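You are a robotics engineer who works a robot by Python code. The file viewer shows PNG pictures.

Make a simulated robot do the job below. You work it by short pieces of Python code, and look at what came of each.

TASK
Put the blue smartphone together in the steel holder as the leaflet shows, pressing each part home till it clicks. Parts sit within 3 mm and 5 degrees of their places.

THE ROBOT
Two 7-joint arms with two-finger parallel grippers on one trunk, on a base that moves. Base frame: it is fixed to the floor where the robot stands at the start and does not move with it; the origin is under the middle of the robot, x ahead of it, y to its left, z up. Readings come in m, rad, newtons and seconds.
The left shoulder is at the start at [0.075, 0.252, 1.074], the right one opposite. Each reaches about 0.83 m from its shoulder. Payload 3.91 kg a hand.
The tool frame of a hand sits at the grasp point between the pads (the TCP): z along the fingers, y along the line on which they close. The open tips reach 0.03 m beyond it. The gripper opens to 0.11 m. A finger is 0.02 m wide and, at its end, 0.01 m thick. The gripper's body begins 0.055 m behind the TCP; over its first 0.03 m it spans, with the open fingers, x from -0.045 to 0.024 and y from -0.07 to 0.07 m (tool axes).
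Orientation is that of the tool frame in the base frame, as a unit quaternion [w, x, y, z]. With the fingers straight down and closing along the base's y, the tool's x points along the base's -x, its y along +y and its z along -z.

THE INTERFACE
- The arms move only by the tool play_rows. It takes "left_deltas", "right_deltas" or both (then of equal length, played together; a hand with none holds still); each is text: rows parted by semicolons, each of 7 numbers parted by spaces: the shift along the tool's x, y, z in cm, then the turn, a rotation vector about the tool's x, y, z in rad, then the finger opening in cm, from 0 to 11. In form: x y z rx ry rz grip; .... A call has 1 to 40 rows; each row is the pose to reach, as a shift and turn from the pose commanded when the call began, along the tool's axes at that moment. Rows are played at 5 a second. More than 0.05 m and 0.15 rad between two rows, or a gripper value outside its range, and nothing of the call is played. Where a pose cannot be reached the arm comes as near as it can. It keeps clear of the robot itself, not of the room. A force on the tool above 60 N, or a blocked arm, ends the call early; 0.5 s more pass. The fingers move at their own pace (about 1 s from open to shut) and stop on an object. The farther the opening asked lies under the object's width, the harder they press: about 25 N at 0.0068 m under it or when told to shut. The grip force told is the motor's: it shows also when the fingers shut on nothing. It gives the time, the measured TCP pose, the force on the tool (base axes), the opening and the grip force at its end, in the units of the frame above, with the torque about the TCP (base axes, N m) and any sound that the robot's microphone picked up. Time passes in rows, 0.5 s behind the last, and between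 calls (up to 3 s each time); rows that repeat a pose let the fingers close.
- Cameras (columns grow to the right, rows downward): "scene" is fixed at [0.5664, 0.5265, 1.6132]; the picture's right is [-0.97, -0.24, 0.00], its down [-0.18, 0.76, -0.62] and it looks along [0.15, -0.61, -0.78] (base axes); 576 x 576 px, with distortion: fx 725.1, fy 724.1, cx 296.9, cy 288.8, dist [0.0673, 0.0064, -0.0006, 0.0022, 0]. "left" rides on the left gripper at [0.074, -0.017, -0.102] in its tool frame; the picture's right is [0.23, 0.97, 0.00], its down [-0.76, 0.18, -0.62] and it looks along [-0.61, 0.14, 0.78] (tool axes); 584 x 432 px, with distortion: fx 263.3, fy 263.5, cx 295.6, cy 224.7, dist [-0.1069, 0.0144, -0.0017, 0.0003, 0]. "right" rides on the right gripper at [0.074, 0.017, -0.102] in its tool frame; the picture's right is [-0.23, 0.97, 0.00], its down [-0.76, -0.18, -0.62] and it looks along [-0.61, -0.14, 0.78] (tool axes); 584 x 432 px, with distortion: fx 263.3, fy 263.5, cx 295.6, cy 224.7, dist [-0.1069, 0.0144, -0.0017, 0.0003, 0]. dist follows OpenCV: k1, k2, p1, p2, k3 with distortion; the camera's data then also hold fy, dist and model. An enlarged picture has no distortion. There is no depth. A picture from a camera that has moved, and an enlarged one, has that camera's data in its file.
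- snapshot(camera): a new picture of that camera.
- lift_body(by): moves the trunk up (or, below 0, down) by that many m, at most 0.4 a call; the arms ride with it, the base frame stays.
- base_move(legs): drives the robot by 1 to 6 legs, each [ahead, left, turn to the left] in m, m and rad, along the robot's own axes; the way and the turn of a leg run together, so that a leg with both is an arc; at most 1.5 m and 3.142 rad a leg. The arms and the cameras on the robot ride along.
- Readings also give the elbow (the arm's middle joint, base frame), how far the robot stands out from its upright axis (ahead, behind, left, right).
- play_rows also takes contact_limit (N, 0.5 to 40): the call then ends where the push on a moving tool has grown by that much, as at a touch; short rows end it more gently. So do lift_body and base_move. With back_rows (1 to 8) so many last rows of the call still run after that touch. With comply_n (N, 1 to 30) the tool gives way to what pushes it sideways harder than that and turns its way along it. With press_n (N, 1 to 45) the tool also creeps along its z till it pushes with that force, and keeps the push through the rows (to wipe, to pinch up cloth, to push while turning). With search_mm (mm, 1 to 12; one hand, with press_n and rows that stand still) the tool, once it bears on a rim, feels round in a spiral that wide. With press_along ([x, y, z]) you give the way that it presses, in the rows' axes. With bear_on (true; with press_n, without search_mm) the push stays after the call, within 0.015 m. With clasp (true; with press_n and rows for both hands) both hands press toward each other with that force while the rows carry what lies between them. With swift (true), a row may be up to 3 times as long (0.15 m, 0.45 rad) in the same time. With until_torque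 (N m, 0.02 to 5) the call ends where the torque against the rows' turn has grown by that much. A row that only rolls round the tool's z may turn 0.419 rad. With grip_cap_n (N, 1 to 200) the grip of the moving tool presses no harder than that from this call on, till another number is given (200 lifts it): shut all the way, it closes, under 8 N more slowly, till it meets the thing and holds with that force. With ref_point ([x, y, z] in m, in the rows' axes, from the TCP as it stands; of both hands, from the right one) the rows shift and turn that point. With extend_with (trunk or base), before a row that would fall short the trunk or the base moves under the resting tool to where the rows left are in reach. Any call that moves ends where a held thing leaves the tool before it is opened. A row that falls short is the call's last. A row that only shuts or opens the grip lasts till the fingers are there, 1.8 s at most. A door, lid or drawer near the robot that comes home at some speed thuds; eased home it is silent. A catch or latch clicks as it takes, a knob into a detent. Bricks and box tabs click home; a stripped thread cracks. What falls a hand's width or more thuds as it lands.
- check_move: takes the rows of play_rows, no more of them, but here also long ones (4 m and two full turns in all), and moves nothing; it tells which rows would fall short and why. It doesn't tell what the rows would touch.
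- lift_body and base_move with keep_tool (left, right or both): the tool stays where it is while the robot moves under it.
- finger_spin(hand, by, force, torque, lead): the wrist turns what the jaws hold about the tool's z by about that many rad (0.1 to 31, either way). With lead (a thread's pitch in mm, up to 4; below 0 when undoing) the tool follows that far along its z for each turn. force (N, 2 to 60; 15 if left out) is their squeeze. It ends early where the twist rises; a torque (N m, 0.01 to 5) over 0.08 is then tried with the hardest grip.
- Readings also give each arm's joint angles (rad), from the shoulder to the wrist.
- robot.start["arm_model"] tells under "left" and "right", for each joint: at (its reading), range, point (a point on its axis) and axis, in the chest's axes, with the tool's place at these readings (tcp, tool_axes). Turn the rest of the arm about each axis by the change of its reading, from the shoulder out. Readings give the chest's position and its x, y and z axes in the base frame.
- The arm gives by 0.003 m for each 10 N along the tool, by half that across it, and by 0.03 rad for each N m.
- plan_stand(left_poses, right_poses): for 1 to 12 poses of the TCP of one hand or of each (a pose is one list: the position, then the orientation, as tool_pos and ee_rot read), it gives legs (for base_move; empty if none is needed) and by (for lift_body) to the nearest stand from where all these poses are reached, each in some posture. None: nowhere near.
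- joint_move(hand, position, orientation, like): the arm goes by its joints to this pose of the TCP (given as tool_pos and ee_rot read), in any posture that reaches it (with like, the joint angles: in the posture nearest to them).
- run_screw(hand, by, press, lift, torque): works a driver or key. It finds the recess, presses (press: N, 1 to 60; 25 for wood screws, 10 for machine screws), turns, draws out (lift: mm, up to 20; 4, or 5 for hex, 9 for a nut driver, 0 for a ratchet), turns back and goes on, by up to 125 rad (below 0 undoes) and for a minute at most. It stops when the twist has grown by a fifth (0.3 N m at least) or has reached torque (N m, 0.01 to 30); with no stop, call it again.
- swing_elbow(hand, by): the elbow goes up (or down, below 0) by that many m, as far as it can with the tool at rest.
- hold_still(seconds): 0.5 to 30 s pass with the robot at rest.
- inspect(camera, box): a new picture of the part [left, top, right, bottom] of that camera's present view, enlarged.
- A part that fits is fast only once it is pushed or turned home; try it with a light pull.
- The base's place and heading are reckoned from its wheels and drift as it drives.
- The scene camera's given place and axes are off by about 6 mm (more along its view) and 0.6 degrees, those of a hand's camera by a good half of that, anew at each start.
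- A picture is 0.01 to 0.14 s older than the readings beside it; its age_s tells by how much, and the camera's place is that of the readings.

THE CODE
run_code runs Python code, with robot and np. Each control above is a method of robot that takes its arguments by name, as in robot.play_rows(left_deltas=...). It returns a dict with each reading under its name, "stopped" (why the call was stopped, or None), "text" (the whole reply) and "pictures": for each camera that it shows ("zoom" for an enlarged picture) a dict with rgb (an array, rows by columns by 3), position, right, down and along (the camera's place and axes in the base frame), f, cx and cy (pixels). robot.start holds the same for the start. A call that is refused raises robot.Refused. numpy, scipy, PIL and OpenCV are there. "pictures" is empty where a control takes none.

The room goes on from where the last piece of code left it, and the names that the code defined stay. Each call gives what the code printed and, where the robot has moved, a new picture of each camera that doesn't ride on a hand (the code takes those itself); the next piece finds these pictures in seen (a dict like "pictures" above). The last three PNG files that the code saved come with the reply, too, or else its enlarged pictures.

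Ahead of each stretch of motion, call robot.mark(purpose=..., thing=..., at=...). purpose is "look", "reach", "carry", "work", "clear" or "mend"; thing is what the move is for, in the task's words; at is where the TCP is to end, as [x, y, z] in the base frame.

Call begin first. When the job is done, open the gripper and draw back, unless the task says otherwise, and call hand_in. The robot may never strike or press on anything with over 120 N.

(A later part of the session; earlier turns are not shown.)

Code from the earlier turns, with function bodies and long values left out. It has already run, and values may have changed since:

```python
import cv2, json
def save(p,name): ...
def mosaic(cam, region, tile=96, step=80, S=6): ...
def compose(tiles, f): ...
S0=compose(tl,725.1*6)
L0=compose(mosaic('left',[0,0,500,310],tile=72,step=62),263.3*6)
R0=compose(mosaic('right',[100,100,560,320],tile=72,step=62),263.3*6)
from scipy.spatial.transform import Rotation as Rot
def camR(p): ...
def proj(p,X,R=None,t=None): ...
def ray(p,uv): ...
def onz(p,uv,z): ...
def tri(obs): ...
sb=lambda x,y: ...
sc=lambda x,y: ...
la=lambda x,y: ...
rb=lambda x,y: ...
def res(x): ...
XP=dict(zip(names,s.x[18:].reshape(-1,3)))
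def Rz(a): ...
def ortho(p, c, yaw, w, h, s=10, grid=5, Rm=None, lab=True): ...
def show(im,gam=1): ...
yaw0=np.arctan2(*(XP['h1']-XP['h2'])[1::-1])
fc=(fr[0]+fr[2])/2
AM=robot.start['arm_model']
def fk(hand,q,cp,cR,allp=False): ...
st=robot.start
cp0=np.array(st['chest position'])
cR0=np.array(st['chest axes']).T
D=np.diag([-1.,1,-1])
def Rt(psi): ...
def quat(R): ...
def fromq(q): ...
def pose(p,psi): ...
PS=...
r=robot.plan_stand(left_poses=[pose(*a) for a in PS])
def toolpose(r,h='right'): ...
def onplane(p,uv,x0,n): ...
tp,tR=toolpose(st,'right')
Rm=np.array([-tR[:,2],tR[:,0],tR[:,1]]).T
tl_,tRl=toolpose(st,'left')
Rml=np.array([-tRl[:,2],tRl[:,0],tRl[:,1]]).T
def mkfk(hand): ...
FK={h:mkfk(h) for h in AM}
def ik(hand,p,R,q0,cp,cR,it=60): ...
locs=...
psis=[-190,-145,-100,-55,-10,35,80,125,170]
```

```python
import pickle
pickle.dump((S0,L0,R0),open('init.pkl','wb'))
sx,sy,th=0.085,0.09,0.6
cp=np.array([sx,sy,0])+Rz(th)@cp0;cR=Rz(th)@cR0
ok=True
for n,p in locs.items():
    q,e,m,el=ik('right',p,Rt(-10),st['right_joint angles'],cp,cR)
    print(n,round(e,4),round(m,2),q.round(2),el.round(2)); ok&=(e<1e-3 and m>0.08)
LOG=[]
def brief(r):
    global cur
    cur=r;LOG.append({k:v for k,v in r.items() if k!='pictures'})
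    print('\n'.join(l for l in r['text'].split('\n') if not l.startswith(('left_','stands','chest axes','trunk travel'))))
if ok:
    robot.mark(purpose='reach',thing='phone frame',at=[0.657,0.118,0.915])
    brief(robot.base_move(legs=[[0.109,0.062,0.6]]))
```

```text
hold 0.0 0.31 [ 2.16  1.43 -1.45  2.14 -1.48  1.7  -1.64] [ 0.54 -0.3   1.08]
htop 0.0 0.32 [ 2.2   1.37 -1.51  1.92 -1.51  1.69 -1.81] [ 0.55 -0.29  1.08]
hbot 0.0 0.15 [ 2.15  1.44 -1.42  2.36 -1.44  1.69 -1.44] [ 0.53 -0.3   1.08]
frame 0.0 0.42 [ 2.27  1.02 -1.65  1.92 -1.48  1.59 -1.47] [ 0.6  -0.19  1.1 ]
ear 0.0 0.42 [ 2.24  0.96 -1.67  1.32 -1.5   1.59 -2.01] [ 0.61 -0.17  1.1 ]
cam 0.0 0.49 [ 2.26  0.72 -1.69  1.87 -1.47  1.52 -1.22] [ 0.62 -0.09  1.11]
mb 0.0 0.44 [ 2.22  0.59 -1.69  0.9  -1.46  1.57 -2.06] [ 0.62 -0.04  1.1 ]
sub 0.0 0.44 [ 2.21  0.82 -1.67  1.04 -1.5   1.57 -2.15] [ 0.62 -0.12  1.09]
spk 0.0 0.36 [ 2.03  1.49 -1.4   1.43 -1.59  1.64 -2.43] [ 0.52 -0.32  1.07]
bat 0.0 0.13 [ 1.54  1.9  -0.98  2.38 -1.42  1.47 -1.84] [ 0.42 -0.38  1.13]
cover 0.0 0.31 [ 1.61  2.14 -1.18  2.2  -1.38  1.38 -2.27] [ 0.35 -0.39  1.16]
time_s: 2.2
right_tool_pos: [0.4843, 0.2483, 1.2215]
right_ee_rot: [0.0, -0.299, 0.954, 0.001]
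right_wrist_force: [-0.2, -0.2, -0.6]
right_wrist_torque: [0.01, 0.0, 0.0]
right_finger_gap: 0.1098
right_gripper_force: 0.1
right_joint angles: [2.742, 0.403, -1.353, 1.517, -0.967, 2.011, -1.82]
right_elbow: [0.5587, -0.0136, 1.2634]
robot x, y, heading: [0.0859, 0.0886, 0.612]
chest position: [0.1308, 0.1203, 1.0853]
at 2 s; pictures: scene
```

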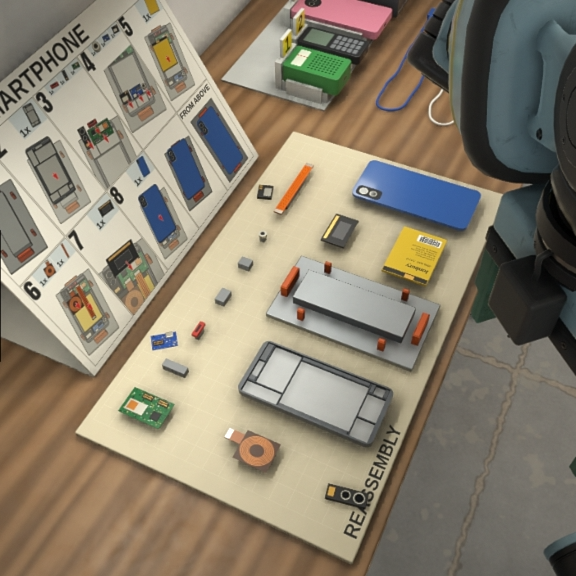

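```python
def mosaic2(cam,region,tw,th,ov=8):
    x0,y0,x1,y1=[int(v) for v in region]
    nx=max(1,int(np.ceil((x1-x0-ov)/(tw-ov))));ny=max(1,int(np.ceil((y1-y0-ov)/(th-ov))))
    T=[]
    for y in np.linspace(y0,max(y0,y1-th),ny).round().astype(int):
        for x in np.linspace(x0,max(x0,x1-tw),nx).round().astype(int):
            T.append(robot.inspect(camera=cam,box=[int(x),int(y),int(x+tw),int(y+th)])['pictures']['zoom'])
    return T
HV={}
def look(name,region=(120,70,470,300)):
    p=compose(mosaic2('right',region,97,72),263.3*6)
    p['R0']=camR(p);p['t0']=np.array(p['position']);p['R']=p['R0'].copy();p['t']=p['t0'].copy()
    p['tp'],p['tR']=toolpose(cur);p['gap']=cur['right_finger_gap'];p['name']=name
    HV[name]=p;return p
SV={}
def slook(name,c,half=70):
    uv=(proj(S0,c)-[S0['cx'],S0['cy']])/6+[296.9,288.8]
    reg=np.clip([uv[0]-half,uv[1]-half,uv[0]+half,uv[1]+half],0,576)
    p=compose(mosaic2('scene',reg,96,96),725.1*6);p['R']=S0['R'];p['t']=S0['t'];p['name']=name;SV[name]=p;return p
H1=look('H1',(0,60,520,330))
print((H1['t0']-H1['tp'])@H1['tR'],H1['tR'].T@H1['R0'])
tp,tR=toolpose(st);print((R0['t0']-tp)@tR,tR.T@R0['R0'])
def yawof(R): return np.degrees(np.arctan2(-R[0,1],R[1,1]))
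def rows_txt(rows): return '; '.join(' '.join('%.4f'%v for v in r) for r in rows)
def mkrows(p0,R0_,pts,R1,g0,g1,dpsi=None,v=0.035,w=0.11,nmin=2,gspan=(0,0.7),rspan=(0,1),blend=0.04):
    # path through pts (corners rounded), eased; v m/row, w rad/row are peak steps
    P_=[np.array(p0,float)]+[np.array(p,float) for p in pts]
    path=[P_[0]]
    for i in range(1,len(P_)-1):
        a,b,c=P_[i-1],P_[i],P_[i+1];la_,lc=np.linalg.norm(a-b),np.linalg.norm(c-b)
        s0=b+(a-b)/la_*min(blend,la_*0.5);s1=b+(c-b)/lc*min(blend,lc*0.5)
        for t in np.linspace(0,1,12): path.append((1-t)**2*s0+2*t*(1-t)*b+t*t*s1)
    path.append(P_[-1]);path=np.array(path)
    L=np.r_[0,np.cumsum(np.linalg.norm(np.diff(path,axis=0),axis=1)+1e-12)]
    d=(yawof(R1)-yawof(R0_)+180)%360-180
    if dpsi is not None: d+=360*round((dpsi-d)/360)
    d=np.radians(d);rest=Rot.from_matrix((Rz(d)@R0_).T@R1).as_rotvec()
    ang=np.hypot(d,np.linalg.norm(rest))
    def ease(u,k=0.25):
        u=np.clip(u,0,1);vm=1/(1-k)
        return np.where(u<k,vm*u*u/(2*k),np.where(u>1-k,1-vm*(1-u)**2/(2*k),vm*(u-k/2)))
    n=int(max(nmin,np.ceil(L[-1]/v/0.75),np.ceil(ang/w/0.75/(rspan[1]-rspan[0]))))
    rows=[]
    for i in range(1,n+1):
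        u=i/n;s=float(ease(u));sr=float(ease((u-rspan[0])/(rspan[1]-rspan[0])))
        p=np.array([np.interp(s*L[-1],L,path[:,k]) for k in range(3)])
        R=Rz(d*sr)@R0_@Rot.from_rotvec(rest*sr).as_matrix()
        g=g0+(g1-g0)*np.clip((u-gspan[0])/(gspan[1]-gspan[0]),0,1)
        rows.append(list((p-p0)@R0_*100)+list(Rot.from_matrix(R0_.T@R).as_rotvec())+[g*100])
    return rows
G=[0.11]
tp,tR=toolpose(cur)
rows=mkrows(tp,tR,[[0.655,0.118,1.06],[0.655,0.118,0.985]],Rt(-10.4),0.11,0.10,v=0.04,blend=0.08)
print(len(rows),robot.check_move(right_deltas=rows_txt(rows))['text'])
show(cv2.resize(H1['rgb'],None,fx=0.4,fy=0.4,interpolation=cv2.INTER_AREA))
```

```text
[ 0.0717  0.0164 -0.1022] [[-0.2268 -0.7611 -0.6077]
 [ 0.9739 -0.1776 -0.141 ]
 [-0.0006 -0.6238  0.7816]]
[ 0.0727  0.0182 -0.1029] [[-0.2283 -0.7625 -0.6054]
 [ 0.9736 -0.1767 -0.1445]
 [ 0.0032 -0.6224  0.7827]]
12 every row is in reach
at 2 s; pictures: scene, v5.png
```

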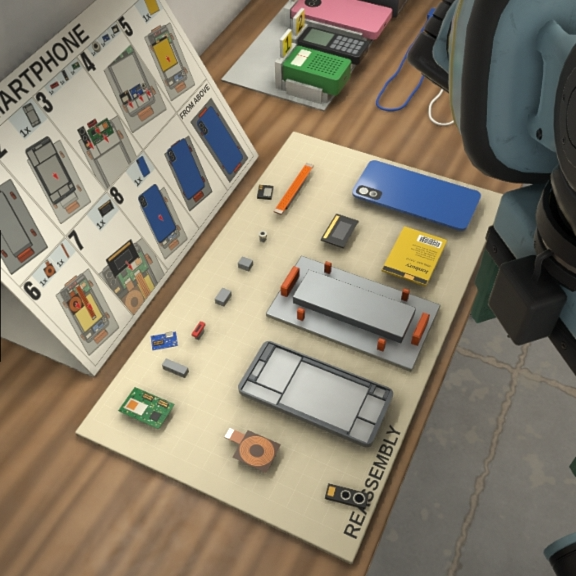

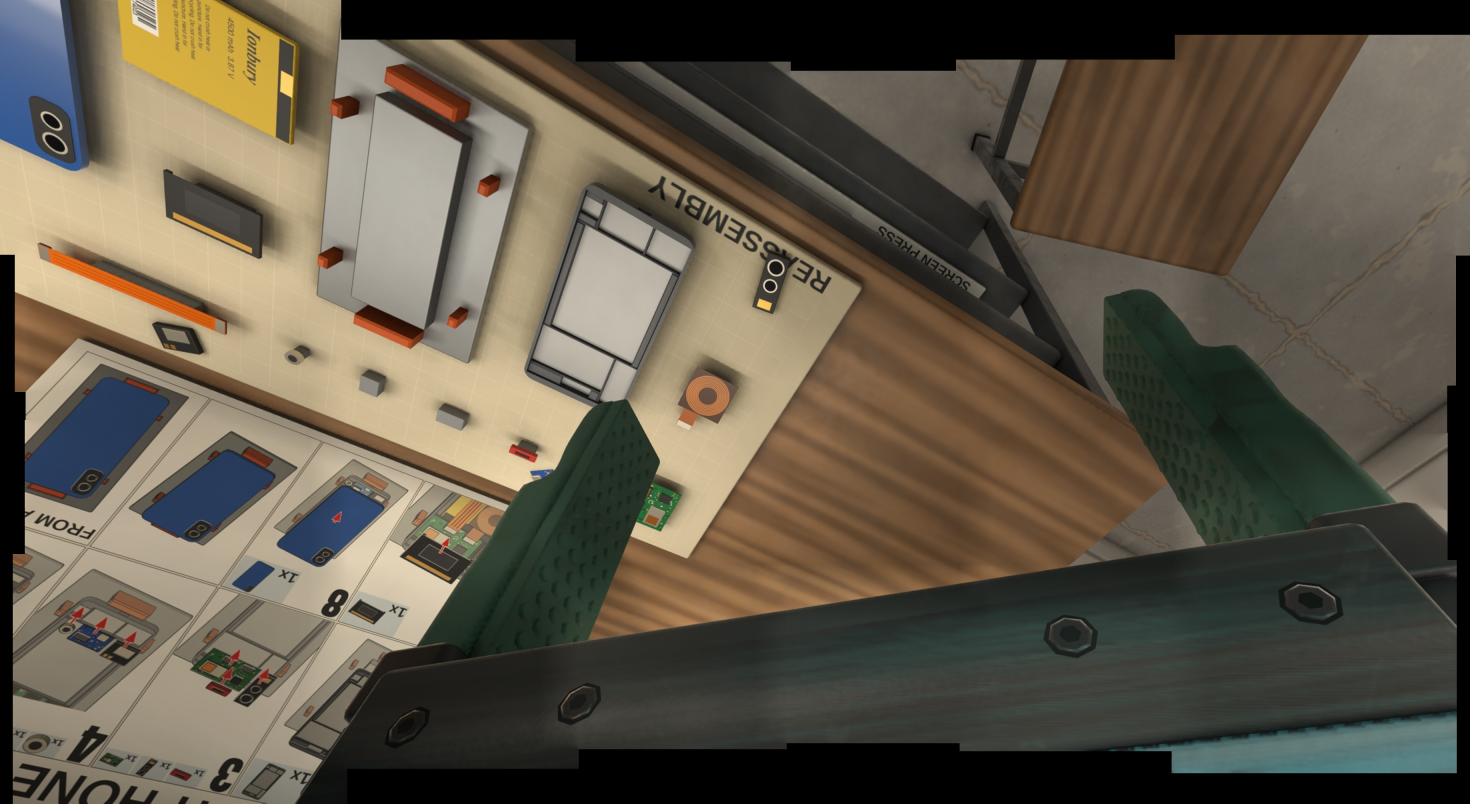

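```python
robot.mark(purpose='reach',thing='phone frame',at=[0.657,0.118,0.915])
brief(robot.play_rows(right_deltas=rows_txt(rows)));G[0]=0.10
H2=look('H2',(0,20,584,330))
print((H2['t0']-H2['tp'])@H2['tR'],H2['tR'].T@H2['R0'])
S2=slook('S2',[0.655,0.118,0.94],90)
show(cv2.resize(H2['rgb'],None,fx=0.45,fy=0.45,interpolation=cv2.INTER_AREA));show(S2['rgb'])
```

```text
time_s: 5.0
right_tool_pos: [0.6575, 0.1189, 0.9854]
right_ee_rot: [0.001, 0.088, 0.996, -0.001]
right_wrist_force: [0.7, -0.7, 1.0]
right_wrist_torque: [-0.01, 0.02, 0.0]
right_finger_gap: 0.1003
right_gripper_force: 0.0
right_joint angles: [2.384, 1.012, -1.602, 1.878, -1.381, 1.712, -1.475]
right_elbow: [0.6056, -0.1826, 1.1269]
right joints allow a turn about the tool's z of: [4.538, -1.396]
robot x, y, heading: [0.086, 0.0889, 0.612]
chest position: [0.1305, 0.1212, 1.085]
[ 0.0733  0.0188 -0.1015] [[-0.2306 -0.7625 -0.6045]
 [ 0.973  -0.1806 -0.1435]
 [ 0.0003 -0.6213  0.7836]]
at 5 s; pictures: scene, v6.png, v7.png
```

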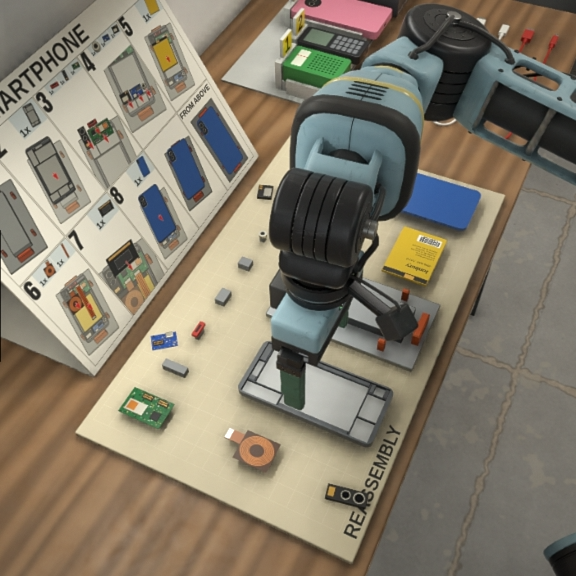

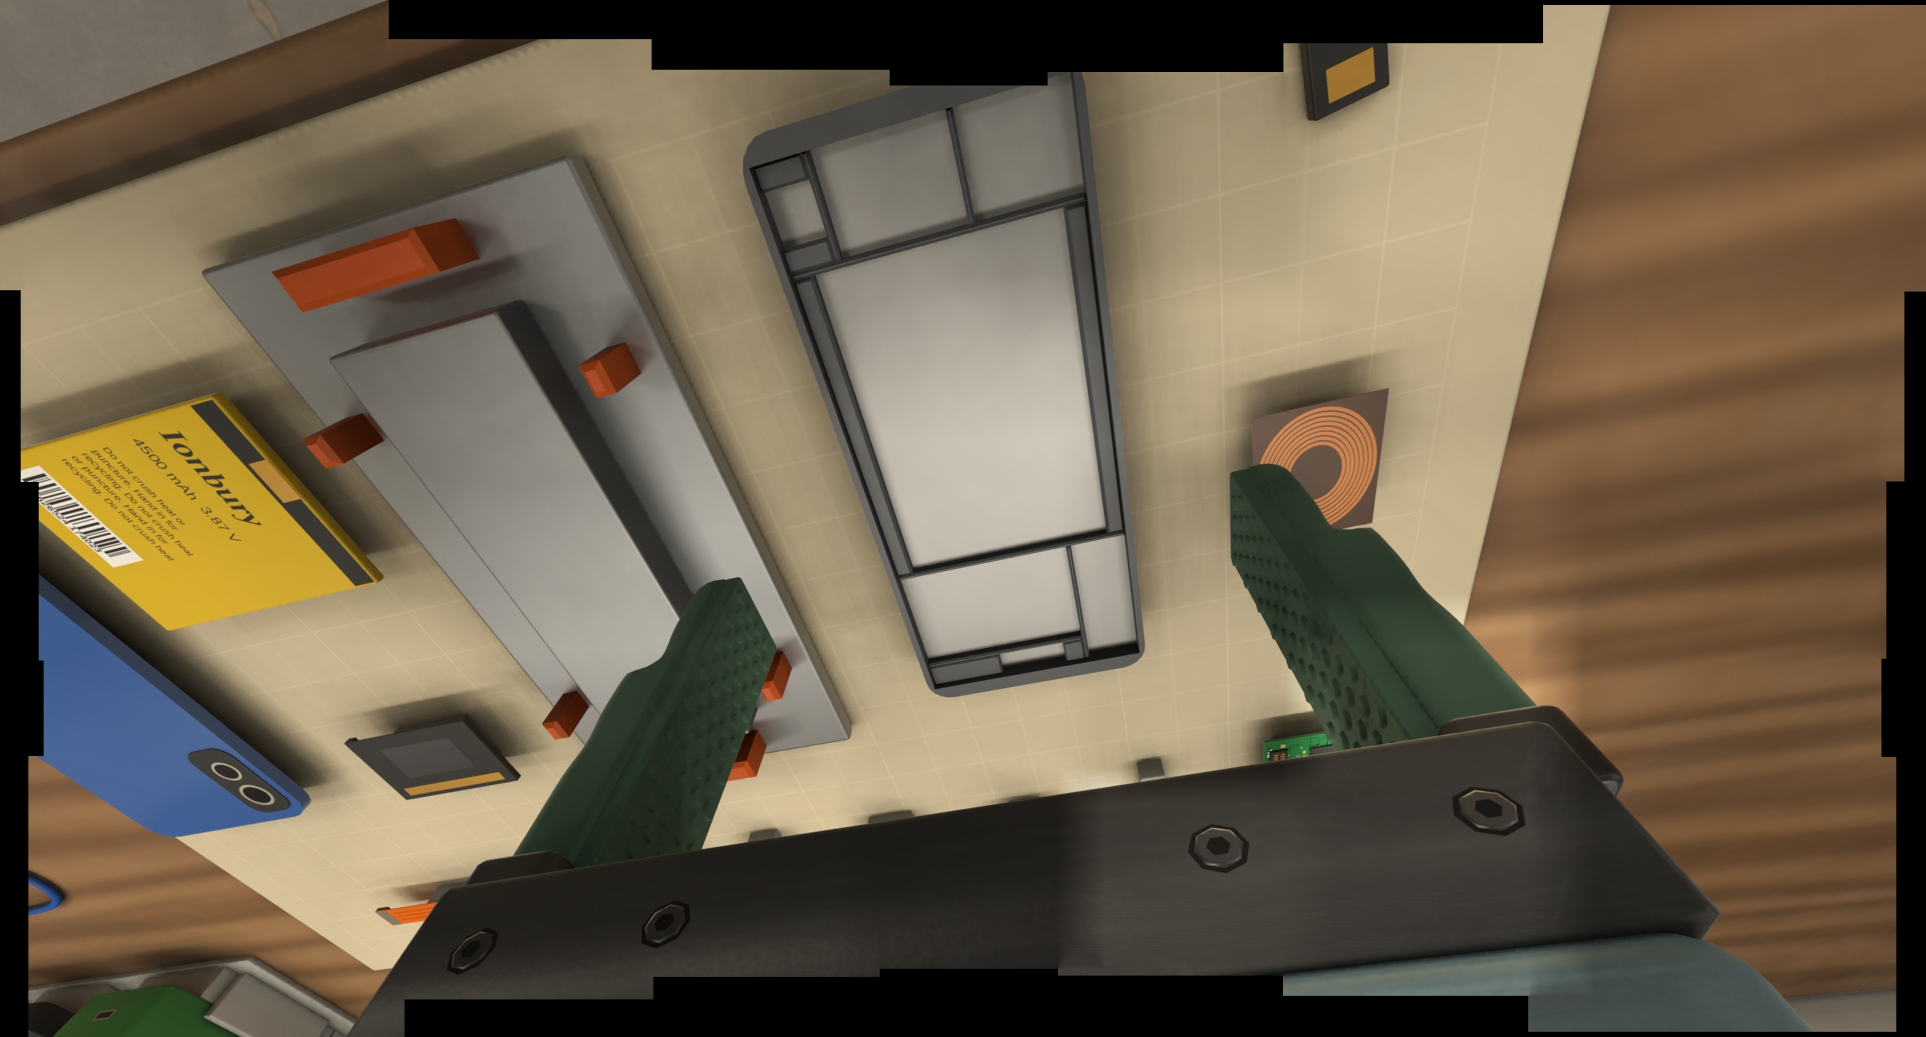

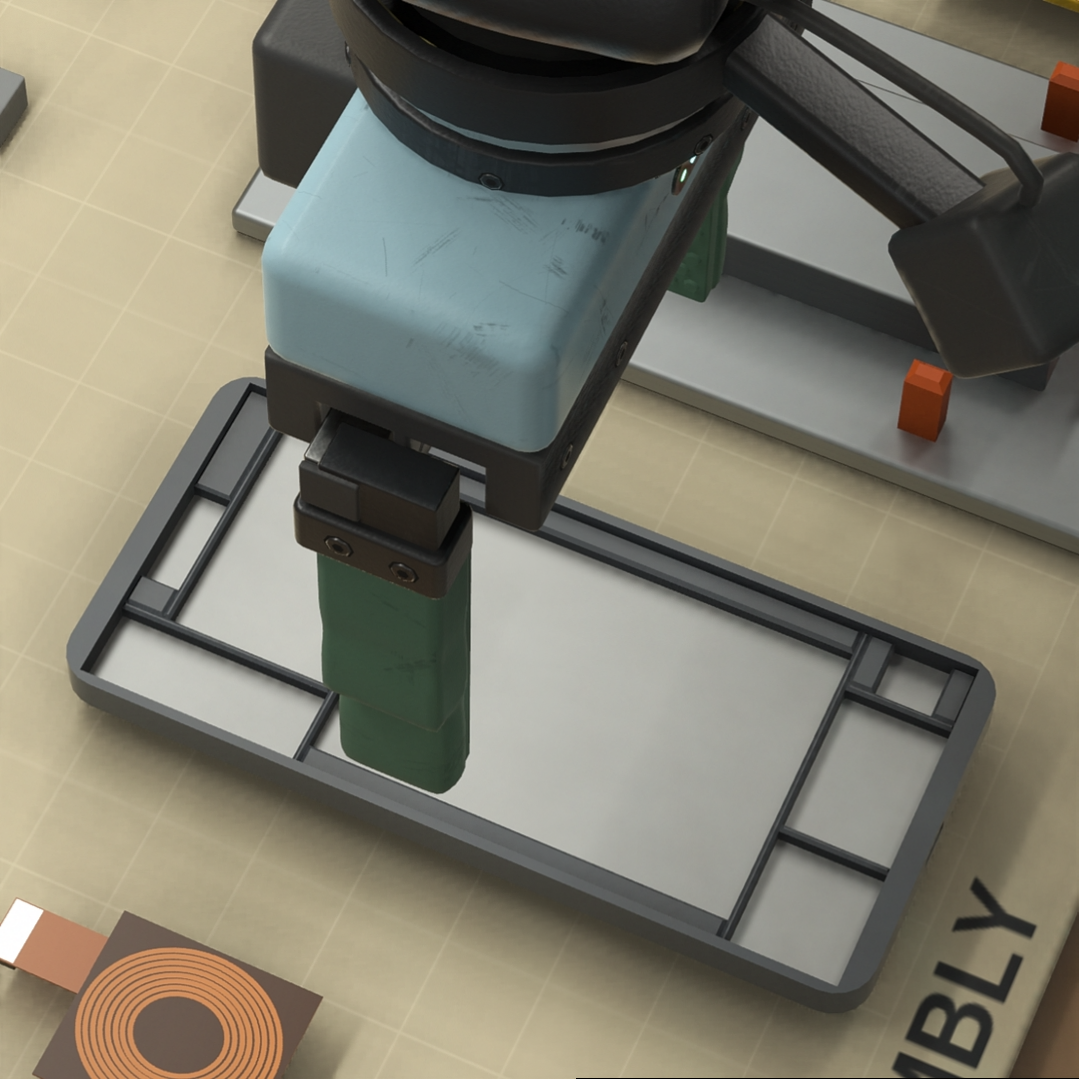

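```python
# mat frame M (metres): origin under the holder's middle
OM=np.array([0.6408,-0.011,0.8745]);RM=Rz(yaw0)
def toM(p): p['R']=RM.T@p['R'];p['t']=RM.T@(p['t']-OM)
for p in (S0,L0,R0,H1,H2): toM(p)
S2['R']=S0['R'];S2['t']=S0['t']
XM={n:(X-OM)@RM for n,X in XP.items()}
mean=lambda *ks:np.mean([XM[k] for k in ks],0)
C={'mb':(mean('mb1','mb2','mb3','mb4'),90),'sub':(mean('sb1','sb2','sb3','sb4'),127.7),'spk':(XM['spk']+[0.003,-0.0005,0],19.5),'ear':(XM['ear'],0),'mot':(XM['motor'],0),'cam':(XM['cam2']+[-0.001,0,0],190.2),'coil':(XM['coil'],0),'sh':(mean('sh1','sh2','sh3','sh4'),0),'bat':(mean('bat1','bat2','bat3','bat4'),90)}
for k,v in C.items(): print(k,v[0]*1e3,v[1])
print((fc-OM)@RM*1e3, XM['cl1']*1e3,XM['cl2']*1e3)
o=lambda k,w,h,p=S0:ortho(p,C[k][0],np.radians(C[k][1]),w,h,14)
show(np.vstack([np.hstack([o('mb',60,45),o('sub',40,45),o('spk',35,45)]),np.hstack([o('ear',30,50),o('mot',20,50),o('cam',25,50),o('sh',60,50)])]),0.8)
fl=[tri([(S0,sb(255,503)[1]),(L0,la(755,1237)[1]),(R0,rb(800,921)[1])]),tri([(S0,sb(441,229)[1]),(L0,la(367,1118)[1]),(R0,rb(539,928)[1])])];print(fl)
C['flex']=((fl[0]+fl[1])/2,90)
show(np.hstack([o('coil',45,115),o('flex',22,115),o('bat',70,115)]),0.8)
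g=ortho(S0,[0.06,0,0],0,620,360,3,grid=20).astype(np.float32)
show((128+8*(g-cv2.GaussianBlur(g,(0,0),4))).clip(0,255).astype(np.uint8))
```

```text
mb [155.4194 224.6644  12.101 ] 90
sub [189.6824 134.7219   1.3753] 127.7
spk [ 191.8652 -143.0307    4.523 ] 19.5
ear [155.3414 109.2534  15.5869] 0
mot [155.1569 -61.0927  14.3687] 0
cam [-83.6917 222.2879   6.8747] 190.2
coil [ 20.4645 220.102   13.3642] 0
sh [  64.8106 -110.8248   13.0541] 0
bat [ -40.3038 -110.1279   14.1495] 90
[ -7.2572 129.8647  20.5017] [  62.9631 -190.46     15.9519] [  48.7011 -190.3181   15.9097]
[array([ 0.1551, -0.1089,  0.0121]), array([ 0.1543, -0.2101,  0.0123])]
at 5 s; pictures: v8.png, v9.png, v10.png
```

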